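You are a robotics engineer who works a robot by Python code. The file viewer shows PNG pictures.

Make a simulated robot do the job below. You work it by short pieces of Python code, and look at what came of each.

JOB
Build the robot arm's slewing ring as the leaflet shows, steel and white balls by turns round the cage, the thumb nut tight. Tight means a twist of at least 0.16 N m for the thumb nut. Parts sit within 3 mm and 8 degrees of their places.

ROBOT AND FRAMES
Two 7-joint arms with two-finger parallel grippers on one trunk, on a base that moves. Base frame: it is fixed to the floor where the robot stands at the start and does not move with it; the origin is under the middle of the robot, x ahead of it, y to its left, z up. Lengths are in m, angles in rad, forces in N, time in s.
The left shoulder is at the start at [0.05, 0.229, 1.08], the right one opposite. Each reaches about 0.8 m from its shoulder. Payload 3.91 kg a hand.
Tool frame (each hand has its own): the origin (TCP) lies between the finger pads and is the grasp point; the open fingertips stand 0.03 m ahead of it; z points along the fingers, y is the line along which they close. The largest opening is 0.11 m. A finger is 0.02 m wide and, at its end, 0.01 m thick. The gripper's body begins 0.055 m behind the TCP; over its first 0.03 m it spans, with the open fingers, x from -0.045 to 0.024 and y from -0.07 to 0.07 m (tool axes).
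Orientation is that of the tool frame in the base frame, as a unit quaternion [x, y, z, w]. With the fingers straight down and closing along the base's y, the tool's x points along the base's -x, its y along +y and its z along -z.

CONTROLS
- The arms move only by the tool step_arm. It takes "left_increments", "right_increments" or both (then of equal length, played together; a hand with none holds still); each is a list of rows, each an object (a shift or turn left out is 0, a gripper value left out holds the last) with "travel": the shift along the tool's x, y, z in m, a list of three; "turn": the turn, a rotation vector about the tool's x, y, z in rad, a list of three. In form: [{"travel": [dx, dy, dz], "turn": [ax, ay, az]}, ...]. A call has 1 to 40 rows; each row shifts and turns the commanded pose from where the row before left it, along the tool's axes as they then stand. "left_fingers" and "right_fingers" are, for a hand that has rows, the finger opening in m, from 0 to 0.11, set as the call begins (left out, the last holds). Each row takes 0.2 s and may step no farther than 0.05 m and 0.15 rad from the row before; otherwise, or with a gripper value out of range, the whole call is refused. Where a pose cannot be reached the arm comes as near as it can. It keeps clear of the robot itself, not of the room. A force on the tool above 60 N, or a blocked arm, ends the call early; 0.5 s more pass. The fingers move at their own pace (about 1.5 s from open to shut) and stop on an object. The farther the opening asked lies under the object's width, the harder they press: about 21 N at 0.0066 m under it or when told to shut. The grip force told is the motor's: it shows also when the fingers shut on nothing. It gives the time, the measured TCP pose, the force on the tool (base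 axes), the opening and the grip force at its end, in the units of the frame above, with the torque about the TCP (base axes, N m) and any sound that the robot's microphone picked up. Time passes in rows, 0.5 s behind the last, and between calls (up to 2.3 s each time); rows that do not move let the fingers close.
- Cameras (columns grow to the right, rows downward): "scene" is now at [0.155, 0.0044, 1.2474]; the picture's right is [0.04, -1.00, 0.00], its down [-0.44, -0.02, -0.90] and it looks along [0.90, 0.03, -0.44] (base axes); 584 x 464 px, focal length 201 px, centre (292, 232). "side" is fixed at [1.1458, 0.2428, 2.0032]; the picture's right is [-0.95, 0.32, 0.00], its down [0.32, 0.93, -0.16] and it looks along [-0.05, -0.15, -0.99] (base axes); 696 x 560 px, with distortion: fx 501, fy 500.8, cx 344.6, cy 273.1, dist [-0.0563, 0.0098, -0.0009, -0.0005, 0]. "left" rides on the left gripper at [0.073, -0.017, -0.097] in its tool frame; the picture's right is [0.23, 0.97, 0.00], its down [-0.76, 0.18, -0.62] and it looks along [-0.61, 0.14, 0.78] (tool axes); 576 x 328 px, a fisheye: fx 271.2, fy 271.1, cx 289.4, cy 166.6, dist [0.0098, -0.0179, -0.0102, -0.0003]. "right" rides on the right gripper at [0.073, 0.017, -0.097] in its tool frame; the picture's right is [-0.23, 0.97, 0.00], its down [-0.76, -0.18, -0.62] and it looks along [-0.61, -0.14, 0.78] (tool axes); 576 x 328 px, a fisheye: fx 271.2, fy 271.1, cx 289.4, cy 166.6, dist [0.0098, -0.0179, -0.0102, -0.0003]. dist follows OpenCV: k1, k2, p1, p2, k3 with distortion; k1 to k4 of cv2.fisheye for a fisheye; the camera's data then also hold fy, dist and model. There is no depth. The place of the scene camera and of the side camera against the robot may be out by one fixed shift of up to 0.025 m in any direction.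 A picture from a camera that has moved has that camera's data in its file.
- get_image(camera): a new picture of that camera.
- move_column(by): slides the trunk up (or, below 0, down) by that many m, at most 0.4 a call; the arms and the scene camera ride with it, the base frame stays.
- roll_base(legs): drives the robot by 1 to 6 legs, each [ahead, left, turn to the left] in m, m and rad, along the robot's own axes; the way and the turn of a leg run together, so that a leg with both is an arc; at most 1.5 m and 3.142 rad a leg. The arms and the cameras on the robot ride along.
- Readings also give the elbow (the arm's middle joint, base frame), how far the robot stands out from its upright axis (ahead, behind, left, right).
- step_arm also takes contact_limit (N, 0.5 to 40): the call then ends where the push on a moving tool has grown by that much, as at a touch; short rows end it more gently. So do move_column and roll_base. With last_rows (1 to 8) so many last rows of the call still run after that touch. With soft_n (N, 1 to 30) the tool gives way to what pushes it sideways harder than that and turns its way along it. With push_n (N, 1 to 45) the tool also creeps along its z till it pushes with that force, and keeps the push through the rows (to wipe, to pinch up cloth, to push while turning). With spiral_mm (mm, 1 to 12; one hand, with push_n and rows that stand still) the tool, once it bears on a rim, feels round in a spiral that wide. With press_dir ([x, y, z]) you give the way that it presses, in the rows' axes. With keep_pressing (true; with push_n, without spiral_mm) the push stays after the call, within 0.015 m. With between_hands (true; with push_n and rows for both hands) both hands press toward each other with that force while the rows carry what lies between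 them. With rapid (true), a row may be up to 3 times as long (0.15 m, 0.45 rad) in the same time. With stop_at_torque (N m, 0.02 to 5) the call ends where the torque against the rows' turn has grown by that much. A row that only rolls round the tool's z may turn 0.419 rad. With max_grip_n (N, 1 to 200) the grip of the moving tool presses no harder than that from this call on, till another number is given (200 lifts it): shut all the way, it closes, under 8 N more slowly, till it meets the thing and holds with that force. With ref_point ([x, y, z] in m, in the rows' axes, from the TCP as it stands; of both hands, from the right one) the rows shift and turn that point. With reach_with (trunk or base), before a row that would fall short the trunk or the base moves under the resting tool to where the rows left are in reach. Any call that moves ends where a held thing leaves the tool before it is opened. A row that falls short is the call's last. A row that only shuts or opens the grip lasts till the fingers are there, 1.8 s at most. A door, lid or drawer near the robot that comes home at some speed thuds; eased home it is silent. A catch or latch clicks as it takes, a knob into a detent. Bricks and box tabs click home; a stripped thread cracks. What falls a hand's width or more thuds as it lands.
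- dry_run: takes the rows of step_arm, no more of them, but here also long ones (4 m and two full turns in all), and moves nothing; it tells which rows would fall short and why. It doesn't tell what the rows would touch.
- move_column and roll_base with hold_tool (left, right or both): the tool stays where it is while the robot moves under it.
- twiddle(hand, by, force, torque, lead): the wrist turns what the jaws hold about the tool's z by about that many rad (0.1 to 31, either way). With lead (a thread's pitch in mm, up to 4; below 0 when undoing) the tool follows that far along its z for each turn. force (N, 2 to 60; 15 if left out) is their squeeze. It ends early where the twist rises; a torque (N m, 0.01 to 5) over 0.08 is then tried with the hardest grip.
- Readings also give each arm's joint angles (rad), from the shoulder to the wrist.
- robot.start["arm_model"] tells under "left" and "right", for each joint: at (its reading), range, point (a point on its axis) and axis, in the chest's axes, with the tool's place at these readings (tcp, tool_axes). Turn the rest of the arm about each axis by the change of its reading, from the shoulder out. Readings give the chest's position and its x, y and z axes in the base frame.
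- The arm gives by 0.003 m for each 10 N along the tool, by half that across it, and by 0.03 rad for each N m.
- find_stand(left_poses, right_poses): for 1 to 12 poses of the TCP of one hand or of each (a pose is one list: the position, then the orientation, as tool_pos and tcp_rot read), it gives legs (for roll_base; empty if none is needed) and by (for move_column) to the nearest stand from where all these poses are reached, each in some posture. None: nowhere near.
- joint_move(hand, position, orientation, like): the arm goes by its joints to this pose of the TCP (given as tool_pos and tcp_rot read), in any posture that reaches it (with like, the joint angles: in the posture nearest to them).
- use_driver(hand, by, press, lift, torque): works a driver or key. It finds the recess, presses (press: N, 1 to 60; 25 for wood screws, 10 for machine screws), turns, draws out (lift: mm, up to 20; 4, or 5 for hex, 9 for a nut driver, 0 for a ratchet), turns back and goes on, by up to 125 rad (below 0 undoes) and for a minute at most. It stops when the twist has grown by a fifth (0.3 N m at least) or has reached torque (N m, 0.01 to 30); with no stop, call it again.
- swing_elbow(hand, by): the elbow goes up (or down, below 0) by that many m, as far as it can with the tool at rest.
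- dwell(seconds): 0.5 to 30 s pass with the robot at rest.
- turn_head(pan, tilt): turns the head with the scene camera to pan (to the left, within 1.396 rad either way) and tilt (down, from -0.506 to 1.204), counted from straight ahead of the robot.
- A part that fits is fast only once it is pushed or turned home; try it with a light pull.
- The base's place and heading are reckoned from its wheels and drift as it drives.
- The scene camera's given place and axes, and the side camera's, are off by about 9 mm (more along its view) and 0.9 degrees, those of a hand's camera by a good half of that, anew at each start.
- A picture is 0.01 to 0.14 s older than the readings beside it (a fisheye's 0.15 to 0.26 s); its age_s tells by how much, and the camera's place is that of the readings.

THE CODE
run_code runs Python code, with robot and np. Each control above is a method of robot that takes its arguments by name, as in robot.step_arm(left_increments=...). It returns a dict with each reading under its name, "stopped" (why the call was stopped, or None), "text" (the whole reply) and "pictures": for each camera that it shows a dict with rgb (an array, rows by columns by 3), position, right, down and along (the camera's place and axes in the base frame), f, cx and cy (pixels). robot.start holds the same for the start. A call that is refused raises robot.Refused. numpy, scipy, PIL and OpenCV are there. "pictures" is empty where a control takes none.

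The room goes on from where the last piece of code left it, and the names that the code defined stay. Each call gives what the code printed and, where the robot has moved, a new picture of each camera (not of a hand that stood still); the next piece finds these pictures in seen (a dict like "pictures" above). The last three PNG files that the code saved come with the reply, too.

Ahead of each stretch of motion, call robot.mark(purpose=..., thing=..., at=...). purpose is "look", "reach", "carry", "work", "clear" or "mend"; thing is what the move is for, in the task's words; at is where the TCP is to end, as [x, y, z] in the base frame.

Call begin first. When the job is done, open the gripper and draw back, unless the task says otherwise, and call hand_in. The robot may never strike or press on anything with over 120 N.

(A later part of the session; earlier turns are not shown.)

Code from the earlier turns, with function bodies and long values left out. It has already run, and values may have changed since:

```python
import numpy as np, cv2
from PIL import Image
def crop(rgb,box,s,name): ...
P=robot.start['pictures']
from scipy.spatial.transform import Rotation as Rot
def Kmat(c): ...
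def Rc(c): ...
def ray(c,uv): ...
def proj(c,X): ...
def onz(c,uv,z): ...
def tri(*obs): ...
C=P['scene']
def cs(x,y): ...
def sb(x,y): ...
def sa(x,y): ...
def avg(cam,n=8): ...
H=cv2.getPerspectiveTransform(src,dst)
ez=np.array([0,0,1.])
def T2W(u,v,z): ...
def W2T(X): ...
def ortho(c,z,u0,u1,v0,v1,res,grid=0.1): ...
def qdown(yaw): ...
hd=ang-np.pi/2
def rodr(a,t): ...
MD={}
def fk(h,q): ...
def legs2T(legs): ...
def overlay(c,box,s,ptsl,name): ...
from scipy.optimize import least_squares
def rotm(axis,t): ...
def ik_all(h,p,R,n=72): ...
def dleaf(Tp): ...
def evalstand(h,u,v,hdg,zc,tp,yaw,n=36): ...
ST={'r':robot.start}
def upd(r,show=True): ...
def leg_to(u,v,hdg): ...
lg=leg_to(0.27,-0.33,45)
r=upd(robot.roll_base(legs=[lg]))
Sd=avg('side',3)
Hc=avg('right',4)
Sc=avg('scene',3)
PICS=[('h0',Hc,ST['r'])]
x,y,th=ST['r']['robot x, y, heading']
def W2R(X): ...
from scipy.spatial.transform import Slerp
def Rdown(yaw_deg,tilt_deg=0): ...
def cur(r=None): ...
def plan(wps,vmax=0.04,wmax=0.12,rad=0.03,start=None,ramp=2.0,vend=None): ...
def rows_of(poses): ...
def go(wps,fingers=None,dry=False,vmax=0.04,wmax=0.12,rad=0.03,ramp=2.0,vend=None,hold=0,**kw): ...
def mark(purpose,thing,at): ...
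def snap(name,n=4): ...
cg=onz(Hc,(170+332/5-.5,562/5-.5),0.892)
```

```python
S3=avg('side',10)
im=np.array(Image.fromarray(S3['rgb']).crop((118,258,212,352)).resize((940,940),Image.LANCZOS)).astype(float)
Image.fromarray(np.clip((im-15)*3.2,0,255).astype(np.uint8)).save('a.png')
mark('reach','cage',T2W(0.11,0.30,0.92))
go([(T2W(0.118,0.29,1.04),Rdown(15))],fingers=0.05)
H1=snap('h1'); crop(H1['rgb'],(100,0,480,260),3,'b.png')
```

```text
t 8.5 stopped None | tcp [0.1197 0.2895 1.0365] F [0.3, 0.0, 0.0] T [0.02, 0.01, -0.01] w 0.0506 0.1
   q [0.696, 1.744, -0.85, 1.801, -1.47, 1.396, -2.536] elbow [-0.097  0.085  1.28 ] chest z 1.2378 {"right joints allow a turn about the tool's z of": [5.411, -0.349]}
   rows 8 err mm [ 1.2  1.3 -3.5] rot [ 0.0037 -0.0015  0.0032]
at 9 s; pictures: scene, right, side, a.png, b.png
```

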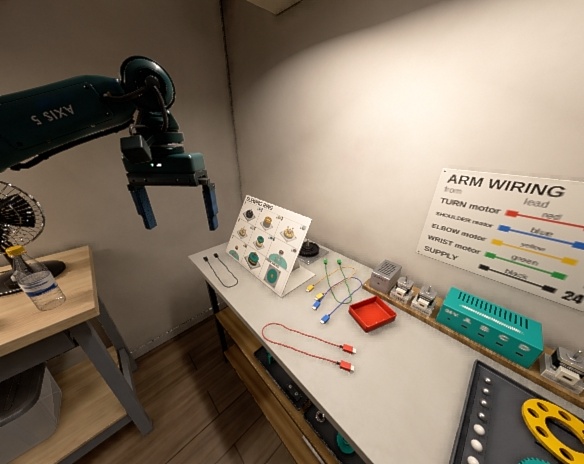

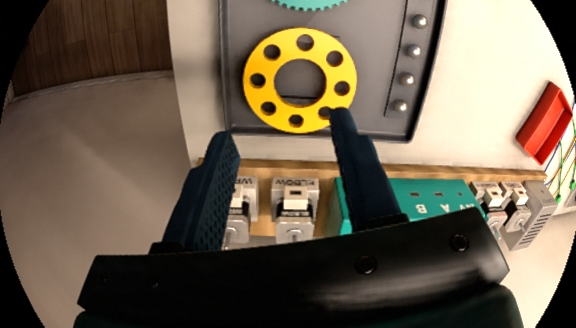

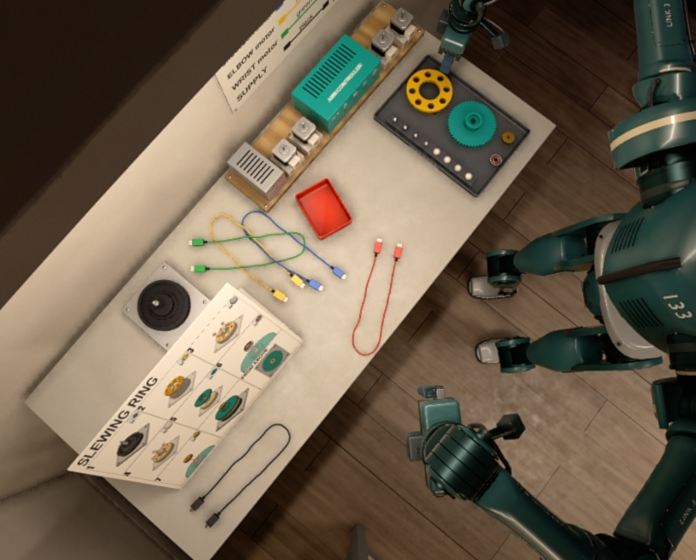

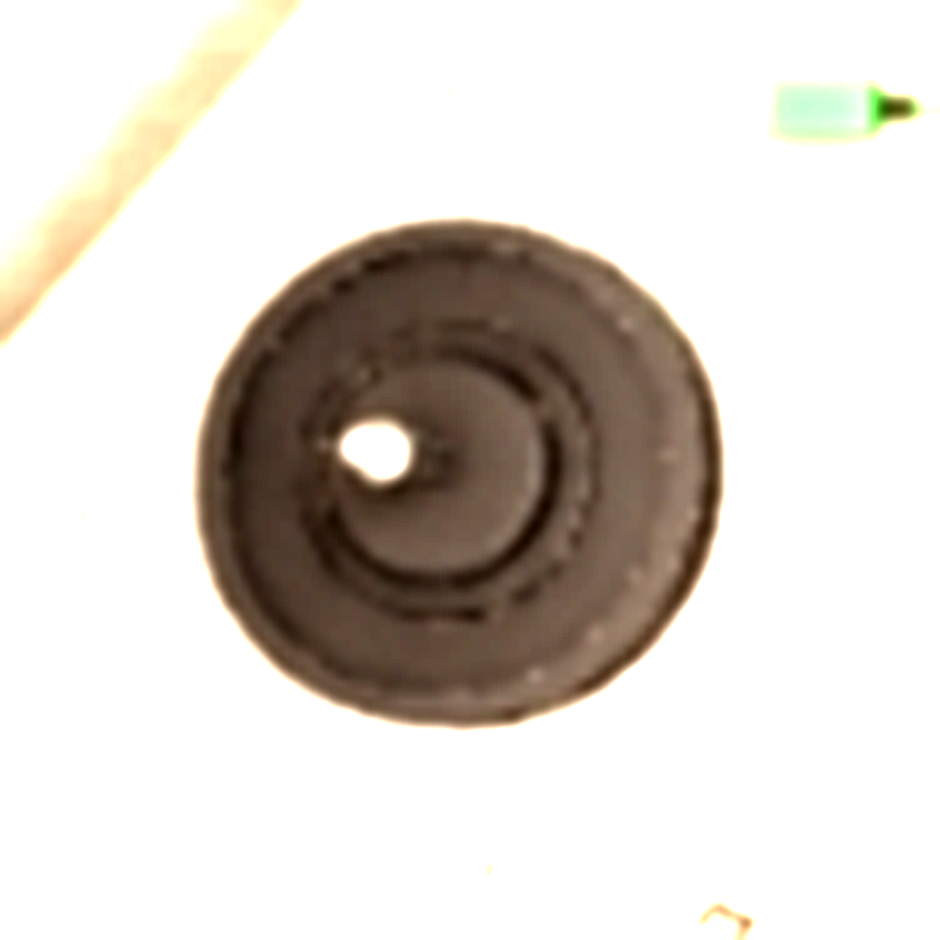

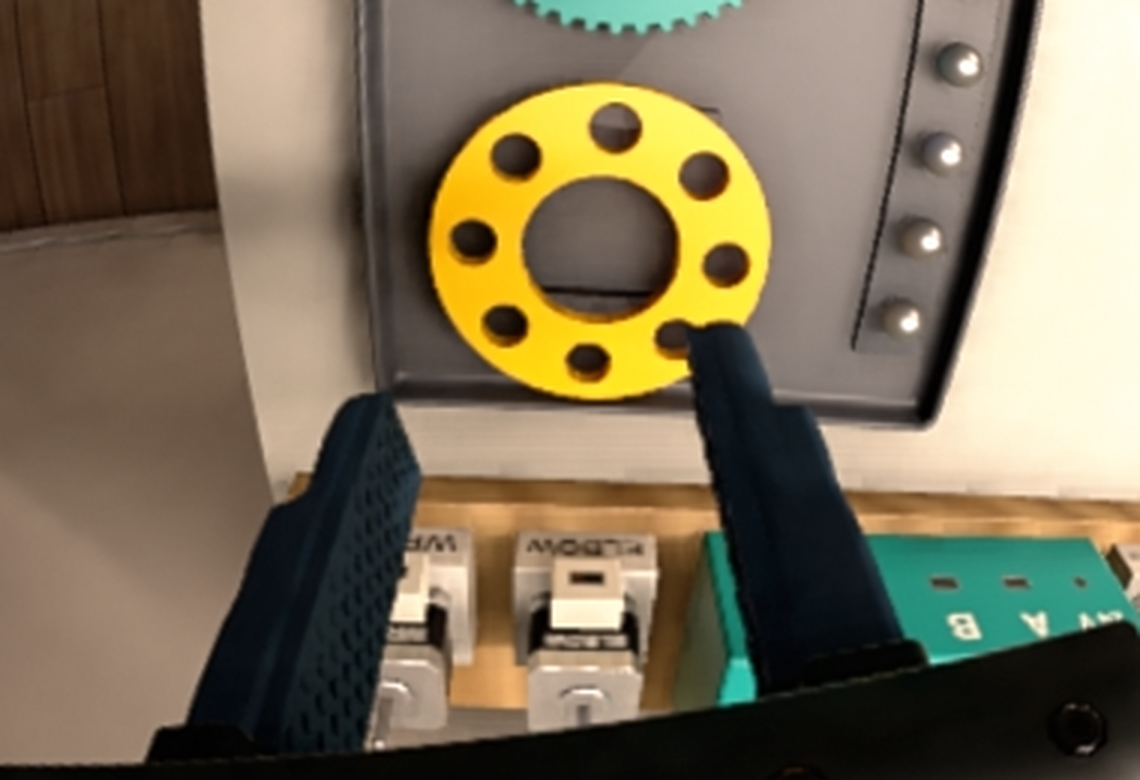

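```python
r=robot.get_image(camera='right'); print(r['text']); print({k:v for k,v in r['pictures']['right'].items() if k!='rgb'})
def zoom(c,box,s,name,gam=1.0,pts=None,curves=None,grid=10):
    im=np.array(Image.fromarray(c['rgb']).crop(box).resize(((box[2]-box[0])*s,(box[3]-box[1])*s),Image.BICUBIC))
    im=(255*(im/255.)**gam).astype(np.uint8)
    f=lambda uv:(np.array(uv,float)+.5-box[:2])*s-.5
    if grid:
        for xx in range(int(np.ceil(box[0]/grid))*grid,box[2],grid):
            X=int(round(f((xx,0))[0])); cv2.line(im,(X,0),(X,6),(0,255,0),1); cv2.putText(im,str(xx),(X-12,17),0,0.35,(0,255,0))
        for yy in range(int(np.ceil(box[1]/grid))*grid,box[3],grid):
            Y=int(round(f((0,yy))[1])); cv2.line(im,(0,Y),(6,Y),(0,255,0),1); cv2.putText(im,str(yy),(8,Y+4),0,0.35,(0,255,0))
    for cu in (curves or []):
        cv2.polylines(im,[np.round(f(cu)*16).astype(np.int32)],False,(255,0,255),1,cv2.LINE_AA,4)
    for p_ in (pts if pts is not None else []):
        cv2.circle(im,tuple(np.round(f(p_)*16).astype(int)),24,(255,0,0),-1,cv2.LINE_AA,4)
    if name: Image.fromarray(im).save(name)
    return im
def camtool(c):
    # nominal tool pose from a right-camera record
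    Rct=Rc(dict(right=[-0.2276,0.9737,0],down=[-0.7622,-0.1782,-0.6223],along=[-0.6060,-0.1416,0.7828]))
    R=Rc(c).T@Rct
    return R
for nm,c,r in PICS+[('s',P['right'],robot.start)]:
    p,R=cur(r); print(nm,R.T@(c['position']-p),(Rc(c)@R).round(4).tolist())
def fingerlines(c,r):
    p,R=cur(r); w=r['right_grip_width']; out=[]
    for s_ in (-1,1):
        y0=s_*w/2; y1=s_*(w/2+0.01)
        for L_ in ([(0.01,y0,-0.04),(0.01,y0,0.03),(-0.01,y0,0.03),(-0.01,y0,-0.04)],[(0.01,y0,0.03),(0.01,y1,0.03),(0.01,y1,0.01)]):
            L_=np.array(L_); L_=np.vstack([np.linspace(a,b,10) for a,b in zip(L_[:-1],L_[1:])])
            out.append(proj(c,p+L_@R.T))
    return out
zoom(PICS[0][1],(100,80,500,260),3,'a.png',0.6,curves=fingerlines(*PICS[0][1:]))
zoom(H1,(150,90,430,260),5,'b.png',0.6,curves=fingerlines(*PICS[1][1:]))
```

```text
taken
{'position': array([ 0.6908, -0.2343,  1.1346]), 'right': array([0.829 , 0.5592, 0.0056]), 'down': array([ 0.4343, -0.6502,  0.6234]), 'along': array([ 0.3522, -0.5144, -0.7819]), 'f': 271.2, 'cx': 289.4, 'cy': 166.6, 'fy': 271.1, 'dist': array([ 0.0098, -0.0179, -0.0102, -0.0003]), 'model': 'fisheye', 'age_s': 0.246}
h0 [ 0.0723  0.016  -0.0969] [[-0.2251, 0.9743, -0.0019], [-0.7615, -0.1772, -0.6235], [-0.6078, -0.1389, 0.7818]]
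h1 [ 0.0731  0.0179 -0.0979] [[-0.2281, 0.9736, -0.0023], [-0.7596, -0.1794, -0.6252], [-0.6091, -0.1408, 0.7805]]
s [ 0.0734  0.0174 -0.0968] [[-0.2286, 0.9735, 0.002], [-0.7622, -0.1777, -0.6225], [-0.6057, -0.1438, 0.7826]]
at 9 s; pictures: a.png, b.png
```

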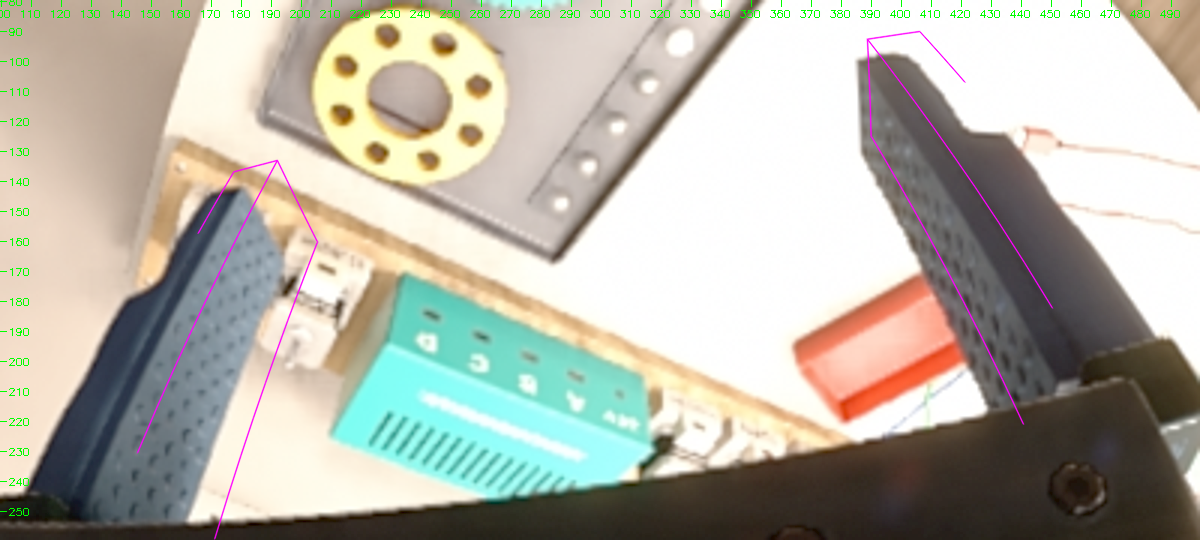

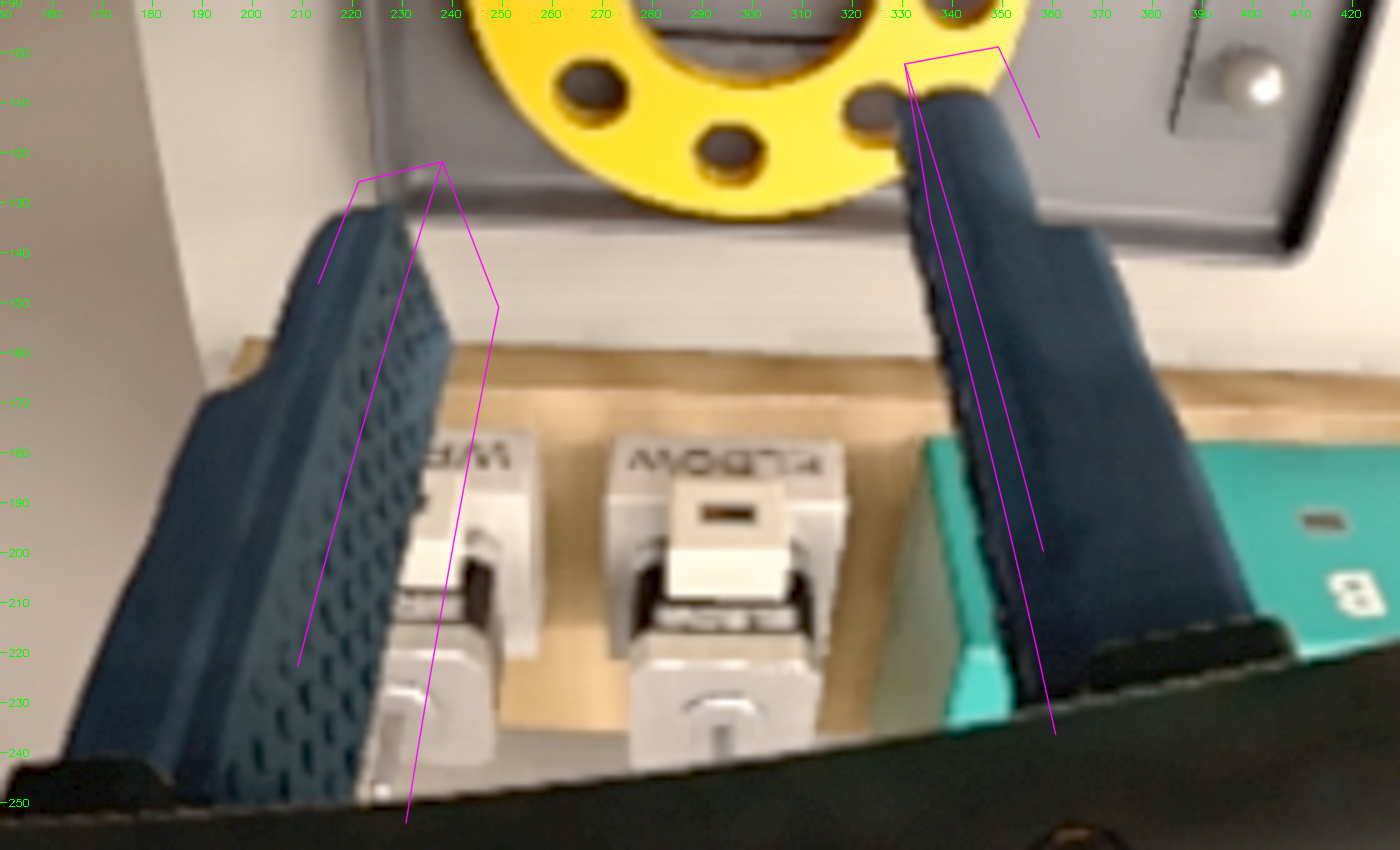

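```python
from scipy.ndimage import map_coordinates, gaussian_filter
# nominal camera-in-tool from the start data
_c=P['right']; _R=MD['right']['R']; _p=np.array([0,0,1.08])+MD['right']['tcp']
CT_p=_R.T@(_c['position']-_p); CT_R=Rc(_c)@_R     # rows: camera axes in tool frame
print(CT_p,CT_R)
def toolpose(c):
    R=Rc(c).T@CT_R; return c['position']-R@CT_p,R
CAL=np.zeros(6)
def fix(c,cal=None):
    cal=CAL if cal is None else cal
    p,R=toolpose(c); d=dict(c); d['position']=p+R@(CT_p+cal[:3])
    M=(CT_R@Rot.from_rotvec(cal[3:]).as_matrix().T)@R.T
    d['right'],d['down'],d['along']=M; return d
def circ(c,r,z,n=60,a0=0,a1=2*np.pi):
    a=np.linspace(a0,a1,n); return np.c_[c[0]+r*np.cos(a),c[1]+r*np.sin(a),np.full(n,z)]
def edges(img,uv,nrm,pol,rng=3,thr=8):
    t=np.arange(-rng,rng+.01,0.2); X=uv[:,None,:]+t[None,:,None]*nrm[:,None,:]
    pr=map_coordinates(img,[X[...,1],X[...,0]],order=3,mode='nearest')
    g=np.gradient(pr,0.2,axis=1); g=np.abs(g) if pol==0 else g*pol
    k=g.argmax(1); ok=(k>0)&(k<len(t)-1)&(g.max(1)>thr)&(uv[:,0]>2)&(uv[:,1]>2)&(uv[:,0]<img.shape[1]-3)&(uv[:,1]<img.shape[0]-3)
    k=np.clip(k,1,len(t)-2); i=np.arange(len(k)); a,b,c_=g[i,k-1],g[i,k],g[i,k+1]
    off=t[k]+0.2*0.5*(a-c_)/np.minimum(a-2*b+c_,-1e-9)
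    return uv+off[:,None]*nrm,ok
def circle_edges(c,img,cen,r,z,pol,n=48,rng=3,thr=8,keep=None):
    a=np.linspace(0,2*np.pi,n,endpoint=False); D=np.c_[np.cos(a),np.sin(a),0*a]; X=np.array([cen[0],cen[1],z])+r*D
    uv=proj(c,X); tg=proj(c,X+1e-4*np.cross(ez,D))-uv; nr=np.c_[tg[:,1],-tg[:,0]]; nr/=np.linalg.norm(nr,axis=1)[:,None]
    nr*=np.sign(((proj(c,X+1e-4*D)-uv)*nr).sum(1))[:,None]
    e,ok=edges(img,uv,nr,pol,rng,thr)
    if keep is not None: ok&=keep(X,D,uv)
    return e[ok]
def circ_res(c,e,cen,r,z):
    if len(e)==0: return np.zeros(0)
    X=np.atleast_2d(onz(c,e,z)); d=np.linalg.norm(X-c['position'],axis=1)
    return (np.linalg.norm(X[:,:2]-cen[:2],axis=1)-r)/d*c['f']
def near_side(c,sign):  # sign +1: outward normal faces away from camera (top edge of an outer wall is the silhouette); -1: for holes
    return lambda X,D,uv: sign*((X-c['position'])*D).sum(1)>-0.01
def yel(c): a=c['rgb'].astype(float); return (a[...,0]+a[...,1])/2-a[...,2]
def lum(c): return c['rgb'].astype(float)@[0.3,0.59,0.11]
h0,h1=PICS[0][1],PICS[1][1]
pk0=[(170+a/5-.5,b/5-.5) for a,b in [(296,458),(390,471),(447,542),(435,625),(365,666),(278,654),(219,591),(226,510)]]
pk1=[(100+a/3-.5,b/3-.5) for a,b in [(516,156),(616,127),(703,175),(726,265),(678,339),(588,362),(506,325),(473,241)]]
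bl0=[(170+a/5-.5,b/5-.5) for a,b in [(727,538),(676,608),(627,676),(582,737)]]
bl1=[(100+a/3-.5,b/3-.5) for a,b in [(959,63),(940,153),(921,238),(902,318)]]
for a,b in zip(pk0+bl0,pk1+bl1):
    X,e=tri((h0,a),(h1,b)); print(W2T(X),e)
zoom(h0,(160,125,215,185),9,None)
ims=[zoom(h0,(160,125,210,180),8,None,0.6),zoom(h0,(370,85,420,140),8,None,0.6),zoom(h1,(205,118,255,173),8,None,0.6),zoom(h1,(315,95,365,150),8,None,0.6)]
Image.fromarray(np.vstack([np.hstack(ims[:2]),np.hstack(ims[2:])])).save('a.png')
zoom(h1,(235,20,365,140),8,'b.png')
```

```text
[ 0.0732  0.0169 -0.0968] [[-0.2283  0.9736 -0.    ]
 [-0.7624 -0.1788 -0.6219]
 [-0.6055 -0.1419  0.7831]]
[0.1049 0.2786 0.8834] [np.float64(0.0004), np.float64(0.0004)]
[0.1354 0.2692 0.8793] [np.float64(0.0002), np.float64(0.0002)]
[0.1647 0.2839 0.8779] [np.float64(0.0005), np.float64(0.0005)]
[0.1762 0.3154 0.8777] [np.float64(0.0008), np.float64(0.0008)]
[0.1627 0.3465 0.8738] [np.float64(0.0002), np.float64(0.0002)]
[0.1306 0.3503 0.8864] [np.float64(0.0007), np.float64(0.0007)]
[0.1018 0.3363 0.8874] [np.float64(0.0002), np.float64(0.0002)]
[0.0915 0.3062 0.887 ] [np.float64(0.0004), np.float64(0.0004)]
[0.2481 0.2341 0.8742] [np.float64(0.0004), np.float64(0.0004)]
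[0.2487 0.2679 0.8714] [np.float64(0.0008), np.float64(0.0008)]
[0.248  0.3004 0.873 ] [np.float64(0.0012), np.float64(0.0012)]
[0.2485 0.3335 0.8714] [np.float64(0.001), np.float64(0.001)]
at 9 s; pictures: a.png, b.png
```

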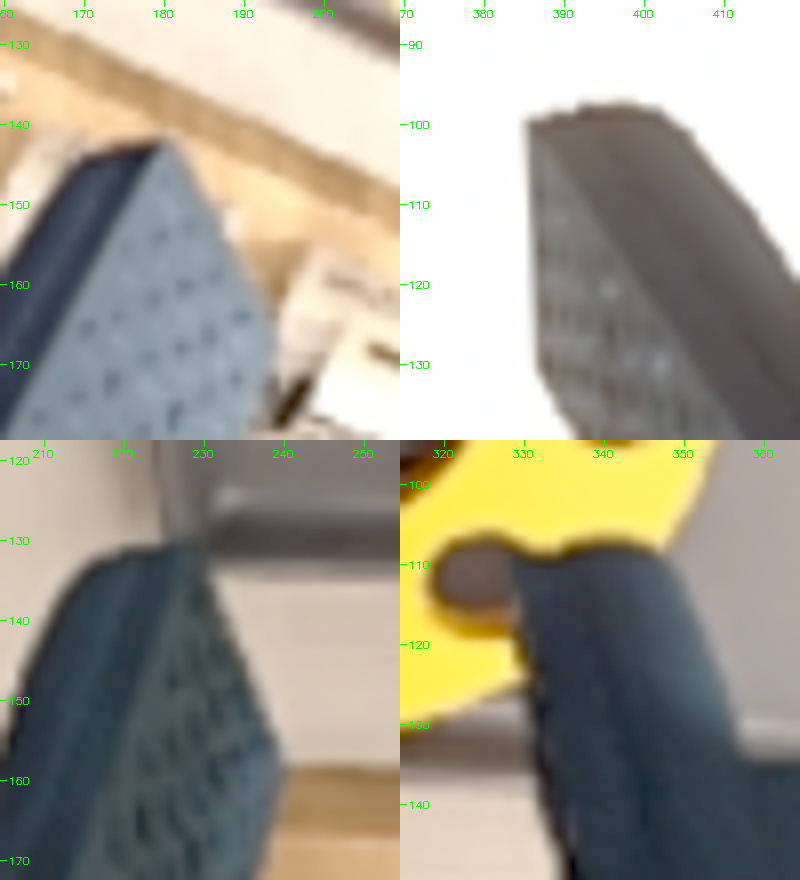

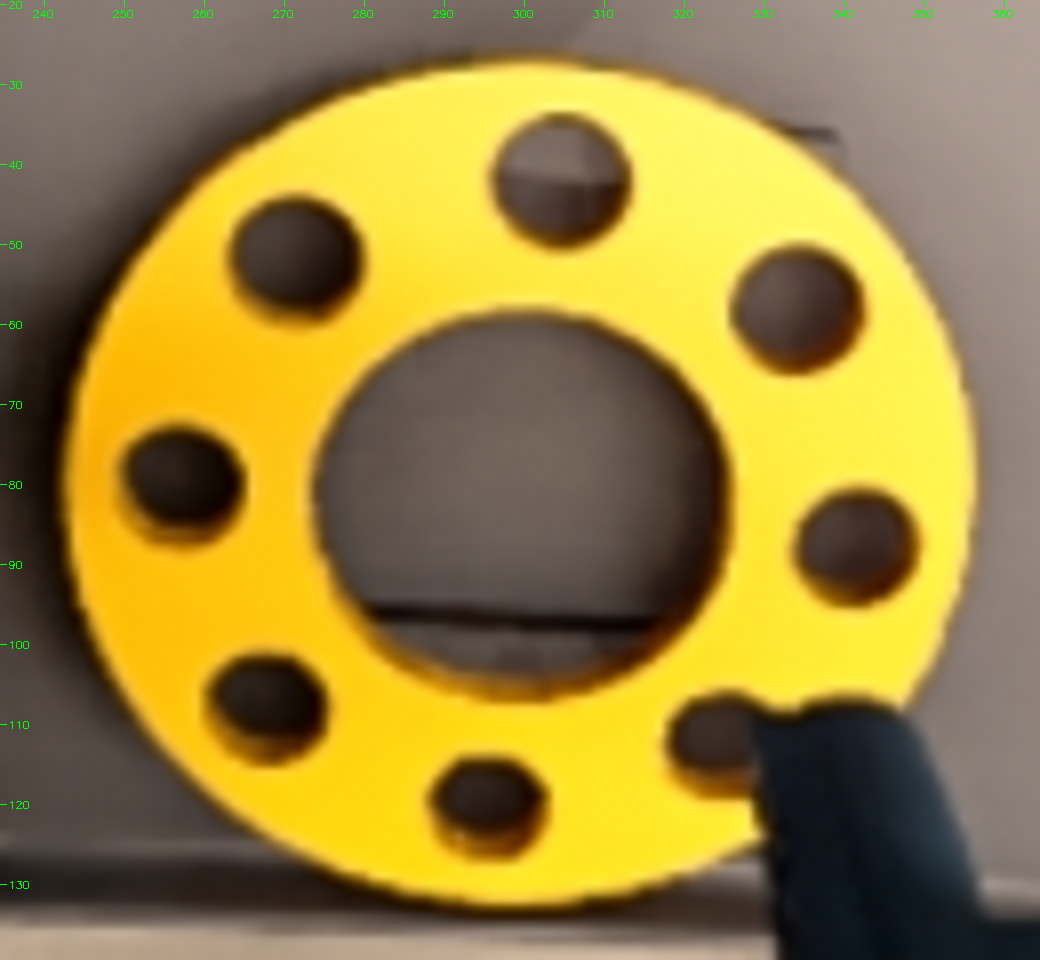

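```python
FING=[(0.11,[(1,-1,(180.3,141.3)),(-1,-1,(194.6,166.0)),(1,1,(385.2,99.4)),(-1,1,(386.8,130.5))]),
      (0.0500,[(1,-1,(228.6,129.8)),(-1,-1,(240.2,157.3)),(1,1,(327.6,108.6))])]
def toolcam(cal):
    M=CT_R@Rot.from_rotvec(cal[3:]).as_matrix().T
    d={k:P['right'][k] for k in ('f','fy','cx','cy','dist','model')}; d['position']=CT_p+cal[:3]; d['right'],d['down'],d['along']=M; return d
def fing_res(cal,hx,dy,zt):
    tc=toolcam(cal); o=[]
    for w,L_ in FING:
        for sx,sy,uv in L_: o+=list(proj(tc,[sx*hx,sy*(w/2+dy),zt])-uv)
    return np.array(o)
def cage_edges(c,g,rng=3):
    cx,cy,z,Ro,Ri,Rp,rp,ph=g; I=c['rgb'][...,1].astype(float); Y=yel(c); out=[]
    def yk(side):
        def k(X,D,uv):
            q=proj(c,X+side*0.003*D); return map_coordinates(Y,[q[:,1],q[:,0]],order=1)>70
        return k
    out.append(('o',0,circle_edges(c,I,(cx,cy),Ro,z,-1,72,rng,15,yk(-1))))
    out.append(('i',0,circle_edges(c,I,(cx,cy),Ri,z,1,40,rng,15,yk(1))))
    for k in range(8):
        a=ph+k*np.pi/4; out.append(('p',k,circle_edges(c,I,(cx+Rp*np.cos(a),cy+Rp*np.sin(a)),rp,z,1,16,rng,15,yk(1))))
    return out
def cage_res(c,E,g):
    cx,cy,z,Ro,Ri,Rp,rp,ph=g; o=[]
    for t,k,e in E:
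        a=ph+k*np.pi/4
        o.append(circ_res(c,e,np.array([cx,cy]) if t!='p' else np.array([cx+Rp*np.cos(a),cy+Rp*np.sin(a)]),{'o':Ro,'i':Ri,'p':rp}[t],z))
    return np.concatenate(o)
def cage_init(c,pk,z):
    X=onz(c,pk,z); cen=X.mean(0); d=X-cen; Rp=np.linalg.norm(d,axis=1).mean(); ph=np.angle(np.exp(8j*np.arctan2(d[:,1],d[:,0])).mean())/8
    return np.array([cen[0],cen[1],z,Rp*1.39,Rp*0.64,Rp,Rp*0.2,ph])
def cage_fit1(c,g,free=(0,1,3,4,5,6,7),it=3):
    g=np.array(g,float); free=list(free)
    for i in range(it):
        E=cage_edges(c,g,3 if i<it-1 else 1.6)
        def f(x): gg=g.copy(); gg[free]=x; return cage_res(c,E,gg)
        s=least_squares(f,g[free],loss='soft_l1',f_scale=0.3,x_scale=0.001); g[free]=s.x
    return g,E,np.std(s.fun)
g0,E0,s0=cage_fit1(h0,cage_init(h0,pk0,0.885)); g1,E1,s1=cage_fit1(h1,cage_init(h1,pk1,0.885)); print(g0,s0,g1,s1,sep='\n')
def f(x):
    cal=x[:6]; g=x[6:14]
    return np.r_[cage_res(fix(h0,cal),E0,g)/1.5,cage_res(fix(h1,cal),E1,g)/1.5,fing_res(cal,*x[14:17])/0.5,cal[:3]/0.004,cal[3:]/0.007,(x[14]-0.01)/0.001,x[15]/0.001,(x[16]-0.03)/0.0005]
s=least_squares(f,np.r_[np.zeros(6),g1,0.01,0,0.03],x_scale=0.001,loss='soft_l1')
sd=np.sqrt(np.diag(np.linalg.inv(s.jac.T@s.jac)))
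print(s.x[:6],sd[:6]); print(s.x[6:14],sd[6:14]); print(s.x[14:],fing_res(s.x[:6],*s.x[14:]))
CAL=s.x[:6].copy(); G=s.x[6:14].copy(); print(W2T(G[:3]), W2T(toolpose(h1)[0]))
```

```text
[ 0.7548 -0.3063  0.885   0.0568  0.0256  0.042   0.0073 -0.2769]
0.2865562443021599
[ 0.7541 -0.3075  0.885   0.0558  0.026   0.0417  0.0081 -0.2816]
0.22509740859206254
[-0.0012  0.0053  0.0048  0.0065  0.0015 -0.0009] [0.0008 0.0003 0.0011 0.002  0.0026 0.0024]
[ 0.7594 -0.3078  0.8716  0.0578  0.0267  0.0431  0.0081 -0.2784] [0.0008 0.0009 0.0032 0.0006 0.0004 0.0005 0.0002 0.0049]
[0.0094 0.0014 0.03  ] [ 0.5605 -0.1652 -0.3279  0.5716  0.0508 -0.2211 -0.1703 -0.1432  0.0481 -0.2389 -0.0757  0.0542  0.0694  0.4229]
[0.1367 0.3133 0.8716] [0.1209 0.2897 1.0379]
at 9 s; pictures: none, as the robot has not moved
```

```python
tc=toolcam(CAL)
def onx(uv,x0):
    d=ray(tc,uv); return tc['position']+d*(x0-tc['position'][0])/d[0]
for uv in [(328,108.6),(340,106.5),(347,108),(352,118),(357.5,134),(367,134.6),(372,141),(380,160),(390,184),(401,212),(352,232)]:
    print(uv,(onx(uv,0.0094)-[0,0.025,0]).round(4),(onx(uv,0.006)-[0,0.025,0]).round(4))
print()
for uv in [(228.6,129.8),(216,132),(209,143),(203,163),(191,169),(180,195),(162,240)]:
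    print(uv,(onx(uv,0.0094)+[0,0.025,0]).round(4),(onx(uv,0.006)+[0,0.025,0]).round(4))
crop(C['rgb'],(280,176,316,202),28,'a.png')
src=np.float32([sa(70,880),sa(710,131),sa(1013,365),sa(522,955)])
Image.fromarray(cv2.warpPerspective(S3['rgb'],np.diag([1.4,1,1])@H,(1820,950),flags=cv2.INTER_LANCZOS4)[:400]).save('b.png')
im=np.array(Image.fromarray(S3['rgb']).crop((138,283,178,323)).resize((800,800),Image.BICUBIC)).astype(float)
Image.fromarray(np.clip(255*(im/255)**0.6,0,255).astype(np.uint8)).save('c.png')
```

```text
(328, 108.6) [0.0094 0.0016 0.0304] [0.006  0.0018 0.037 ]
(340, 106.5) [0.0094 0.0077 0.0303] [0.006  0.0083 0.037 ]
(347, 108) [0.0094 0.0108 0.0274] [0.006  0.0115 0.0339]
(352, 118) [0.0094 0.0113 0.0168] [0.006  0.0121 0.0227]
(357.5, 134) [0.0094 0.011  0.0028] [0.006  0.0118 0.008 ]
(367, 134.6) [0.0094 0.0147 0.0011] [0.006  0.0157 0.0062]
(372, 141) [ 0.0094  0.0156 -0.004 ] [0.006  0.0166 0.0008]
(380, 160) [ 0.0094  0.0156 -0.0165] [ 0.006   0.0166 -0.0124]
(390, 184) [ 0.0094  0.0157 -0.0295] [ 0.006   0.0167 -0.0261]
(401, 212) [ 0.0094  0.0158 -0.0418] [ 0.006   0.0169 -0.0391]
(352, 232) [ 0.0094  0.0003 -0.0457] [ 0.006   0.0005 -0.0432]

(228.6, 129.8) [ 0.0094 -0.0013  0.0297] [ 0.006  -0.004   0.0364]
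(216, 132) [ 0.0094 -0.009   0.0306] [ 0.006  -0.012   0.0373]
(209, 143) [ 0.0094 -0.0104  0.0204] [ 0.006  -0.0136  0.0265]
(203, 163) [ 0.0094 -0.009   0.0032] [ 0.006  -0.012   0.0084]
(191, 169) [ 0.0094 -0.0145  0.0003] [ 0.006  -0.0179  0.0053]
(180, 195) [ 0.0094 -0.0145 -0.0168] [ 0.006  -0.0178 -0.0127]
(162, 240) [ 0.0094 -0.0147 -0.0401] [ 0.006  -0.018  -0.0373]
at 9 s; pictures: a.png, b.png, c.png
```

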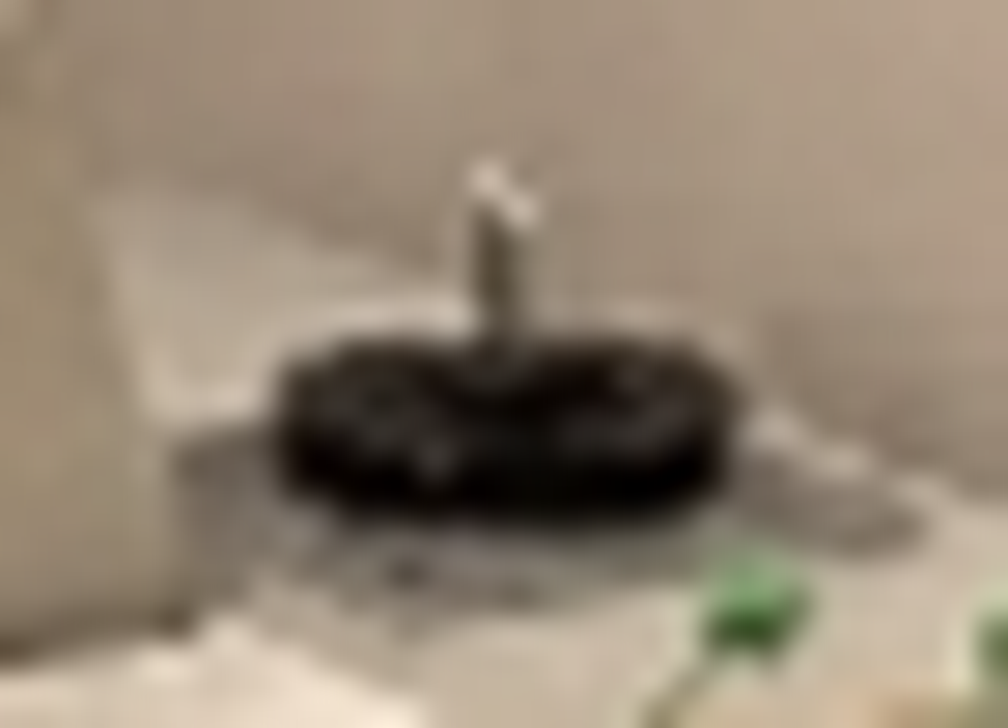

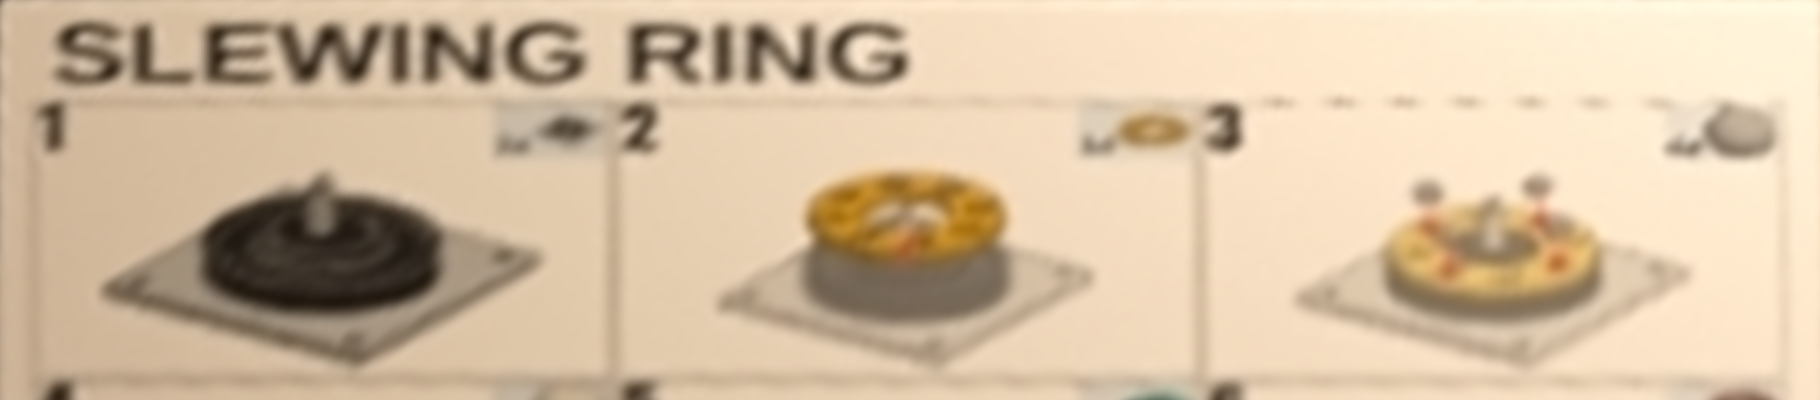

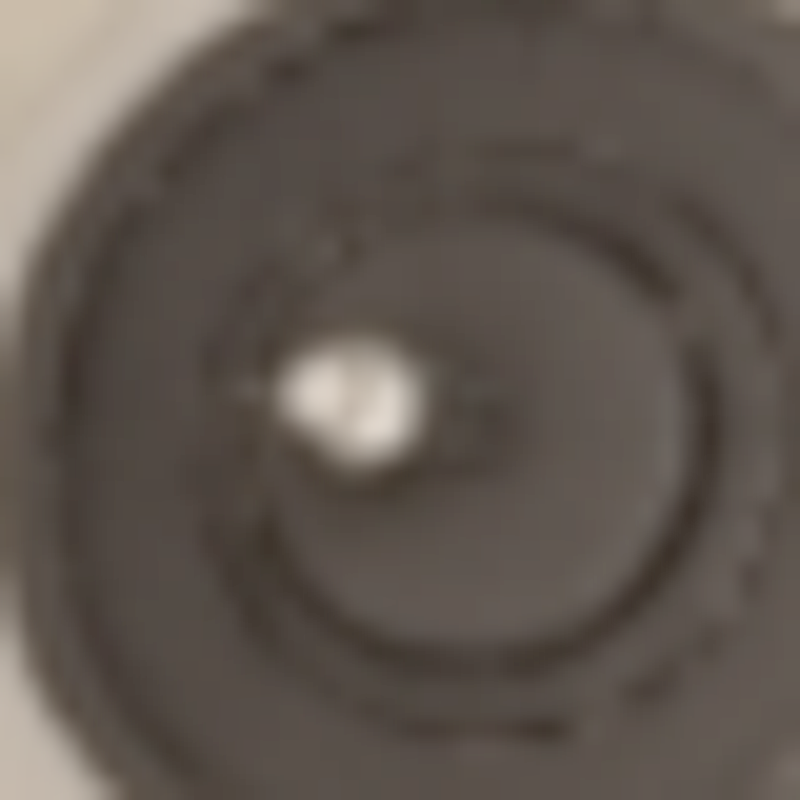

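```python
def cur(r=None):
    if r is not None: return np.array(r['right_tool_pos'],float),Rot.from_quat(r['right_tcp_rot']).as_matrix()
    return toolpose(robot.get_image(camera='right')['pictures']['right'])
Rg=Rdown(-33); pg=np.array([G[0],G[1],0])-0.0413*Rg[:,1]
mark('reach','cage',pg+ez*0.90)
go([(pg+ez*0.945,Rg)],fingers=0.044)
H2=snap('h2'); print('reading-camera',(cur(ST['r'])[0]-toolpose(H2)[0])*1000)
def cage_curves(c,g,dz=0):
    cx,cy,z,Ro,Ri,Rp,rp,ph=g
    return [proj(c,circ((cx,cy),Ro,z+dz)),proj(c,circ((cx,cy),Ri,z+dz))]+[proj(c,circ((cx+Rp*np.cos(ph+k*np.pi/4),cy+Rp*np.sin(ph+k*np.pi/4)),rp,z+dz,24)) for k in range(8)]
zoom(H2,(200,10,460,200),4,'a.png',curves=cage_curves(fix(H2),G));
```

```text
t 10.7 stopped None | tcp [0.0987 0.2921 0.9466] F [-0.4, 0.1, 0.0] T [0.02, 0.02, 0.02] w 0.0435 0.0
   q [0.567, 1.689, -0.995, 1.724, -1.531, 1.147, -1.735] elbow [-0.086  0.09   1.262] chest z 1.2378 {"right joints allow a turn about the tool's z of": [4.712, -1.222]}
   rows 9 err mm [-0.9 -2.3  2.6] rot [0.0005 0.0074 0.001 ]
reading-camera [-1.2141 -0.5608 -0.9755]
at 11 s; pictures: scene, right, side, a.png
```

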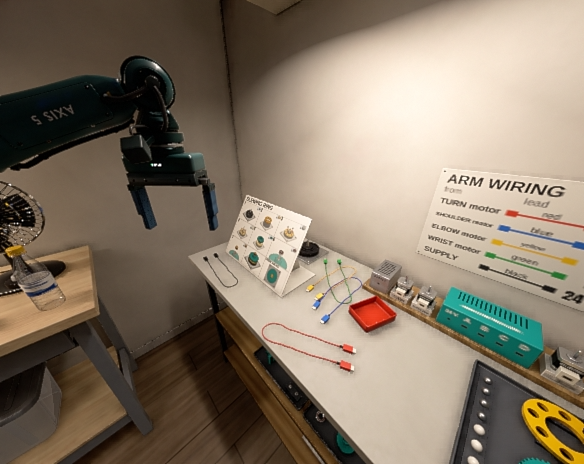

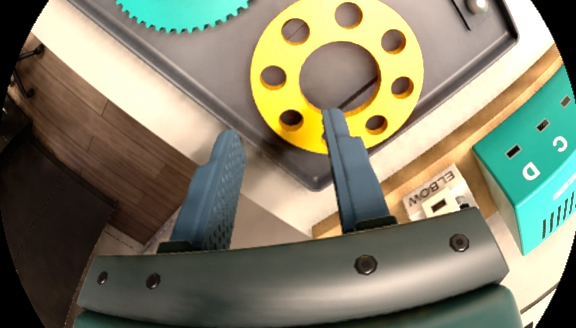

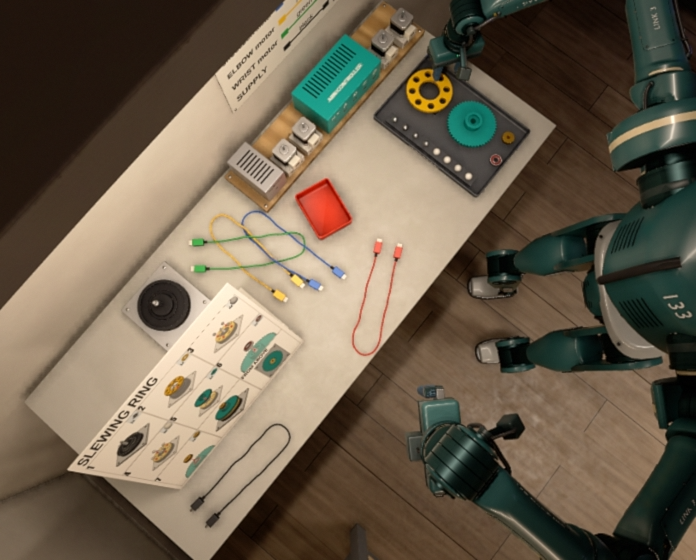

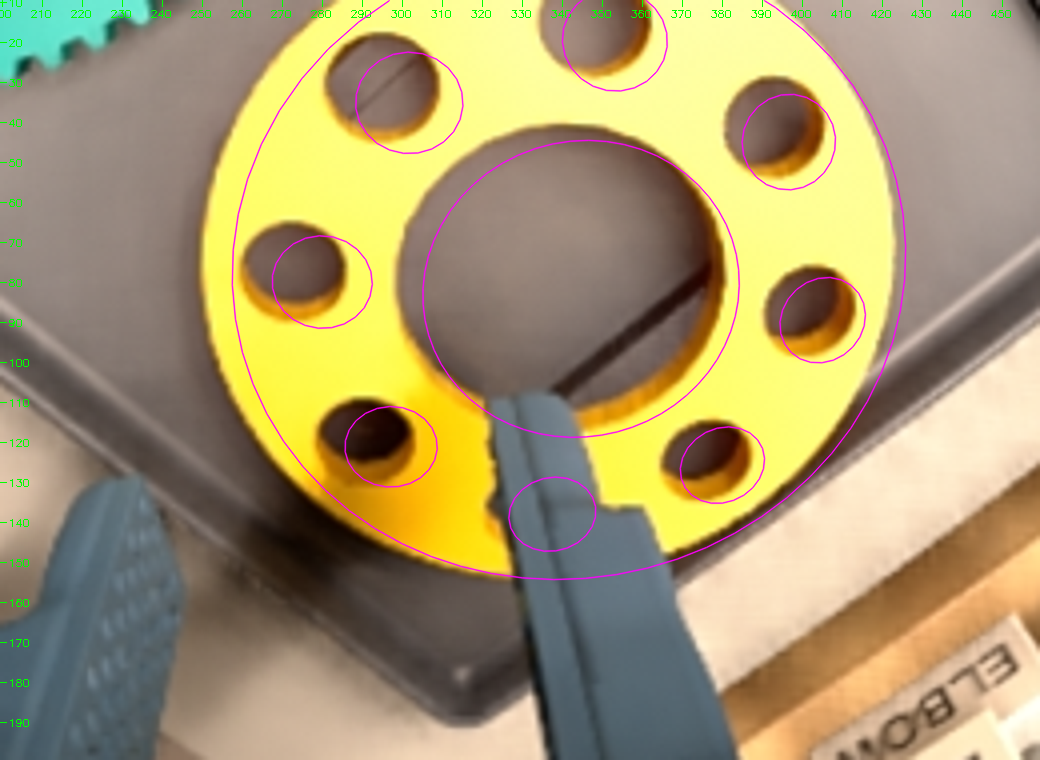

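```python
H2b=avg('right',4)
print(H1['position'],H2['position'],H2b['position'],seen['right']['position'],H2['right'],H2b['right'])
print(np.abs(H2b['rgb'].astype(float)-H2['rgb']).mean())
h2=H2b
pk2=[(200+a/4-.5,10+b/4-.5) for a,b in [(382,87),(595,20),(775,126),(810,310),(707,460),(366,443),(293,270)]]
X=onz(fix(h2),pk2,0.875); 
def fitcirc(X):
    A=np.c_[2*X[:,0],2*X[:,1],np.ones(len(X))]; s=np.linalg.lstsq(A,(X[:,:2]**2).sum(1),rcond=None)[0]; return s[:2],np.sqrt(s[2]+s[0]**2+s[1]**2)
cen,Rp=fitcirc(X); d=X[:,:2]-cen; ph=np.angle(np.exp(8j*np.arctan2(d[:,1],d[:,0])).mean())/8
g2,E2,s2=cage_fit1(fix(h2),[cen[0],cen[1],0.875,Rp*1.34,Rp*0.62,Rp,Rp*0.19,ph]); print(g2,s2)
def f(x):
    cal=x[:6]; g=x[6:14]
    def gb(b): gg=g.copy(); gg[3]+=b; gg[4]-=b; gg[6]-=b; return gg
    return np.r_[cage_res(fix(h0,cal),E0,gb(x[17]))/1.5,cage_res(fix(h1,cal),E1,g)/1.5,cage_res(fix(h2,cal),E2,gb(x[18]))/1.5,fing_res(cal,*x[14:17])/0.5,cal[:3]/0.004,cal[3:]/0.007,(x[14]-0.01)/0.001,x[15]/0.001,(x[16]-0.03)/0.0005]
s=least_squares(f,np.r_[CAL,G,0.01,0,0.03,0,0],x_scale=0.001,loss='soft_l1')
sd=np.sqrt(np.diag(np.linalg.inv(s.jac.T@s.jac)))
print(s.x[:6],sd[:6]); print(s.x[6:14],sd[6:14]); print(s.x[14:],fing_res(s.x[:6],*s.x[14:17]))
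for c,E in ((h0,E0),(h1,E1),(h2,E2)): print(np.std(cage_res(fix(c,s.x[:6]),E,s.x[6:14])))
```

```text
[ 0.6908 -0.2343  1.1346] [ 0.736  -0.2366  1.0443] [ 0.736  -0.2366  1.0443] [ 0.736  -0.2366  1.0443] [ 0.9697 -0.2442 -0.0073] [ 0.9697 -0.2442 -0.0073]
0.8675244890469738
[ 0.7559 -0.304   0.875   0.0576  0.027   0.0432  0.0085 -0.2834] 0.222241033355839
[ 0.0024  0.0065 -0.0009 -0.0007 -0.0017 -0.0039] [0.0008 0.0007 0.0009 0.0017 0.0031 0.0027]
[ 0.7588 -0.3019  0.8796  0.0578  0.0271  0.0433  0.0085 -0.2799] [0.0005 0.0004 0.0012 0.0003 0.0002 0.0003 0.0001 0.0038]
[0.0098 0.0029 0.03   0.0008 0.    ] [-0.1564 -0.3318 -1.1207  0.272  -4.4591 -0.0306 -4.5116 -0.2196 -2.7989  0.0146 -2.9111  0.0472 -1.863   0.2878]
0.6142992684646058
0.8525699187696376
0.529273691796928
at 11 s; pictures: none, as the robot has not moved
```

```python
def pert(c,e):
    d=dict(c); d['position']=c['position']+e[:3]; M=Rc(c)@Rot.from_rotvec(e[3:]).as_matrix().T; d['right'],d['down'],d['along']=M; return d
def bundle(views,x0,Rp_prior=None):
    n=len(views)
    def f(x):
        cal=x[:6]; g=x[6:14]; o=[]
        for i,(c,E) in enumerate(views):
            e=x[17+7*i:24+7*i]; gg=g.copy(); gg[3]+=e[6]; gg[4]-=e[6]; gg[6]-=e[6]
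            o+=[cage_res(pert(fix(c,cal),e[:6]),E,gg)/0.6,e[:3]/0.001,e[3:6]/0.002,[e[6]/0.0003]]
        if Rp_prior: o.append([(g[5]-Rp_prior[0])/Rp_prior[1]])
        return np.r_[np.concatenate(o),fing_res(cal,*x[14:17])/0.4,cal[:3]/0.004,cal[3:]/0.007,(x[14]-0.01)/0.001,x[15]/0.001,(x[16]-0.03)/0.0003]
    s=least_squares(f,np.r_[x0,np.zeros(7*n)],x_scale=0.001); sd=np.sqrt(np.diag(np.linalg.inv(s.jac.T@s.jac)))
    print('cal',s.x[:6],sd[:6]); print('g',s.x[6:14],sd[6:14]); print('f',s.x[14:17],fing_res(s.x[:6],*s.x[14:17]).round(1)); print(s.x[17:].reshape(n,7)*1000)
    return s.x
x=bundle([(h0,E0),(h1,E1),(h2,E2)],np.r_[CAL,G,0.01,0,0.03])
for nm,c,r in PICS:
    q=np.array(r['right_joint angles']); p,R,_,_=fk('right',q); A=np.array(r['chest axes']).T
    pw=np.array(r['chest position'])+A@p; pc,Rcm=toolpose(c)
    print(nm,'fk-cam',((pw-pc)*1000).round(1),Rot.from_matrix(A@R@Rcm.T).as_rotvec().round(4),'read-cam',((cur(r)[0]-pc)*1000).round(1))
X=onz(S3,[sb(a,b) for a,b in [(390,222),(453,243),(483,298),(463,354),(404,380),(341,360),(311,305),(331,248)]],0.892); print('side Rp',fitcirc(X))
```

```text
cal [-0.0012  0.0043  0.0045  0.0006  0.0027 -0.0041] [0.0005 0.0004 0.0007 0.0023 0.0025 0.0022]
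g [ 0.7568 -0.303   0.8795  0.0563  0.0259  0.0419  0.0079 -0.2782] [0.0008 0.001  0.0017 0.0004 0.0002 0.0002 0.0002 0.0026]
f [0.0094 0.0014 0.03  ] [ 0.5 -0.2 -0.5  0.6 -0.  -0.2 -0.3 -0.2  0.1 -0.3 -0.1  0.   0.2  0.4]
[[ 0.1989 -0.6088 -0.2097 -0.2862 -0.2076 -1.8524  0.5218]
 [-0.9929  1.6026  0.9149  1.6956  1.0084 -0.4063 -0.1913]
 [ 0.7939 -0.9937 -0.7052 -0.933  -0.8558  2.2988 -0.3305]]
h0 fk-cam [-0.9  1.  -1.3] [-0.0021  0.0032 -0.0002] read-cam [-1.   0.8 -0.2]
h1 fk-cam [-1.9  0.9 -1.5] [0.0015 0.0024 0.001 ] read-cam [-1.2 -0.4 -1.4]
h2 fk-cam [-1.4  1.3 -2.6] [ 0.0017  0.0027 -0.0005] read-cam [-1.2 -0.6 -1. ]
side Rp (array([ 0.7507, -0.2906]), np.float64(0.0417882722183055))
at 11 s; pictures: none, as the robot has not moved
```

```python
CAL=x[:6].copy(); G=x[6:14].copy(); G[3:7]=[0.056,0.0262,0.042,0.0082]
g,E,s_=cage_fit1(fix(h2),np.r_[g2[:2],0.8795,G[3:7],g2[7]],free=(0,1,2,3,4,6,7)); print(g,s_)
Rg=Rdown(-33); pg=np.array([g[0],g[1],g[2]+0.03-0.0033])-0.0402*Rg[:,1]
p0,R0=cur(); print((pg-p0)@Rg)
go([(pg+ez*0.012,Rg),(pg,Rg)],vmax=0.012,rad=0.01,contact_limit=4)
h3=snap('h3'); g3,E3,s_=cage_fit1(fix(h3),g,free=(0,1,2,3,4,6,7)); print(g3,s_)
p,R=toolpose(h3); print('cage in tool',(g3[:3]-p)@R)
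zoom(h3,(200,10,460,200),4,'a.png',curves=cage_curves(fix(h3),g3));
```

```text
[ 0.7557 -0.302   0.8798  0.0561  0.0263  0.042   0.0083 -0.2814] 0.19364886827227476
[ 0.0081 -0.0019  0.0411]
t 12.8 stopped None | tcp [0.1016 0.2833 0.9066] F [0.5, 0.2, 0.3] T [0.0, 0.02, -0.01] w 0.0435 0.0
   q [0.517, 1.641, -1.044, 1.714, -1.583, 1.04, -1.7] elbow [-0.081  0.1    1.248] chest z 1.2378 {"right joints allow a turn about the tool's z of": [4.712, -1.222]}
   rows 6 err mm [-0.7  1.  -0.5] rot [-0.002  -0.0009  0.0024]
[ 0.7554 -0.3017  0.8773  0.0561  0.0263  0.042   0.0083 -0.2715] 0.252266488622234
cage in tool [-0.0008  0.0406  0.0288]
at 13 s; pictures: scene, right, side, a.png
```

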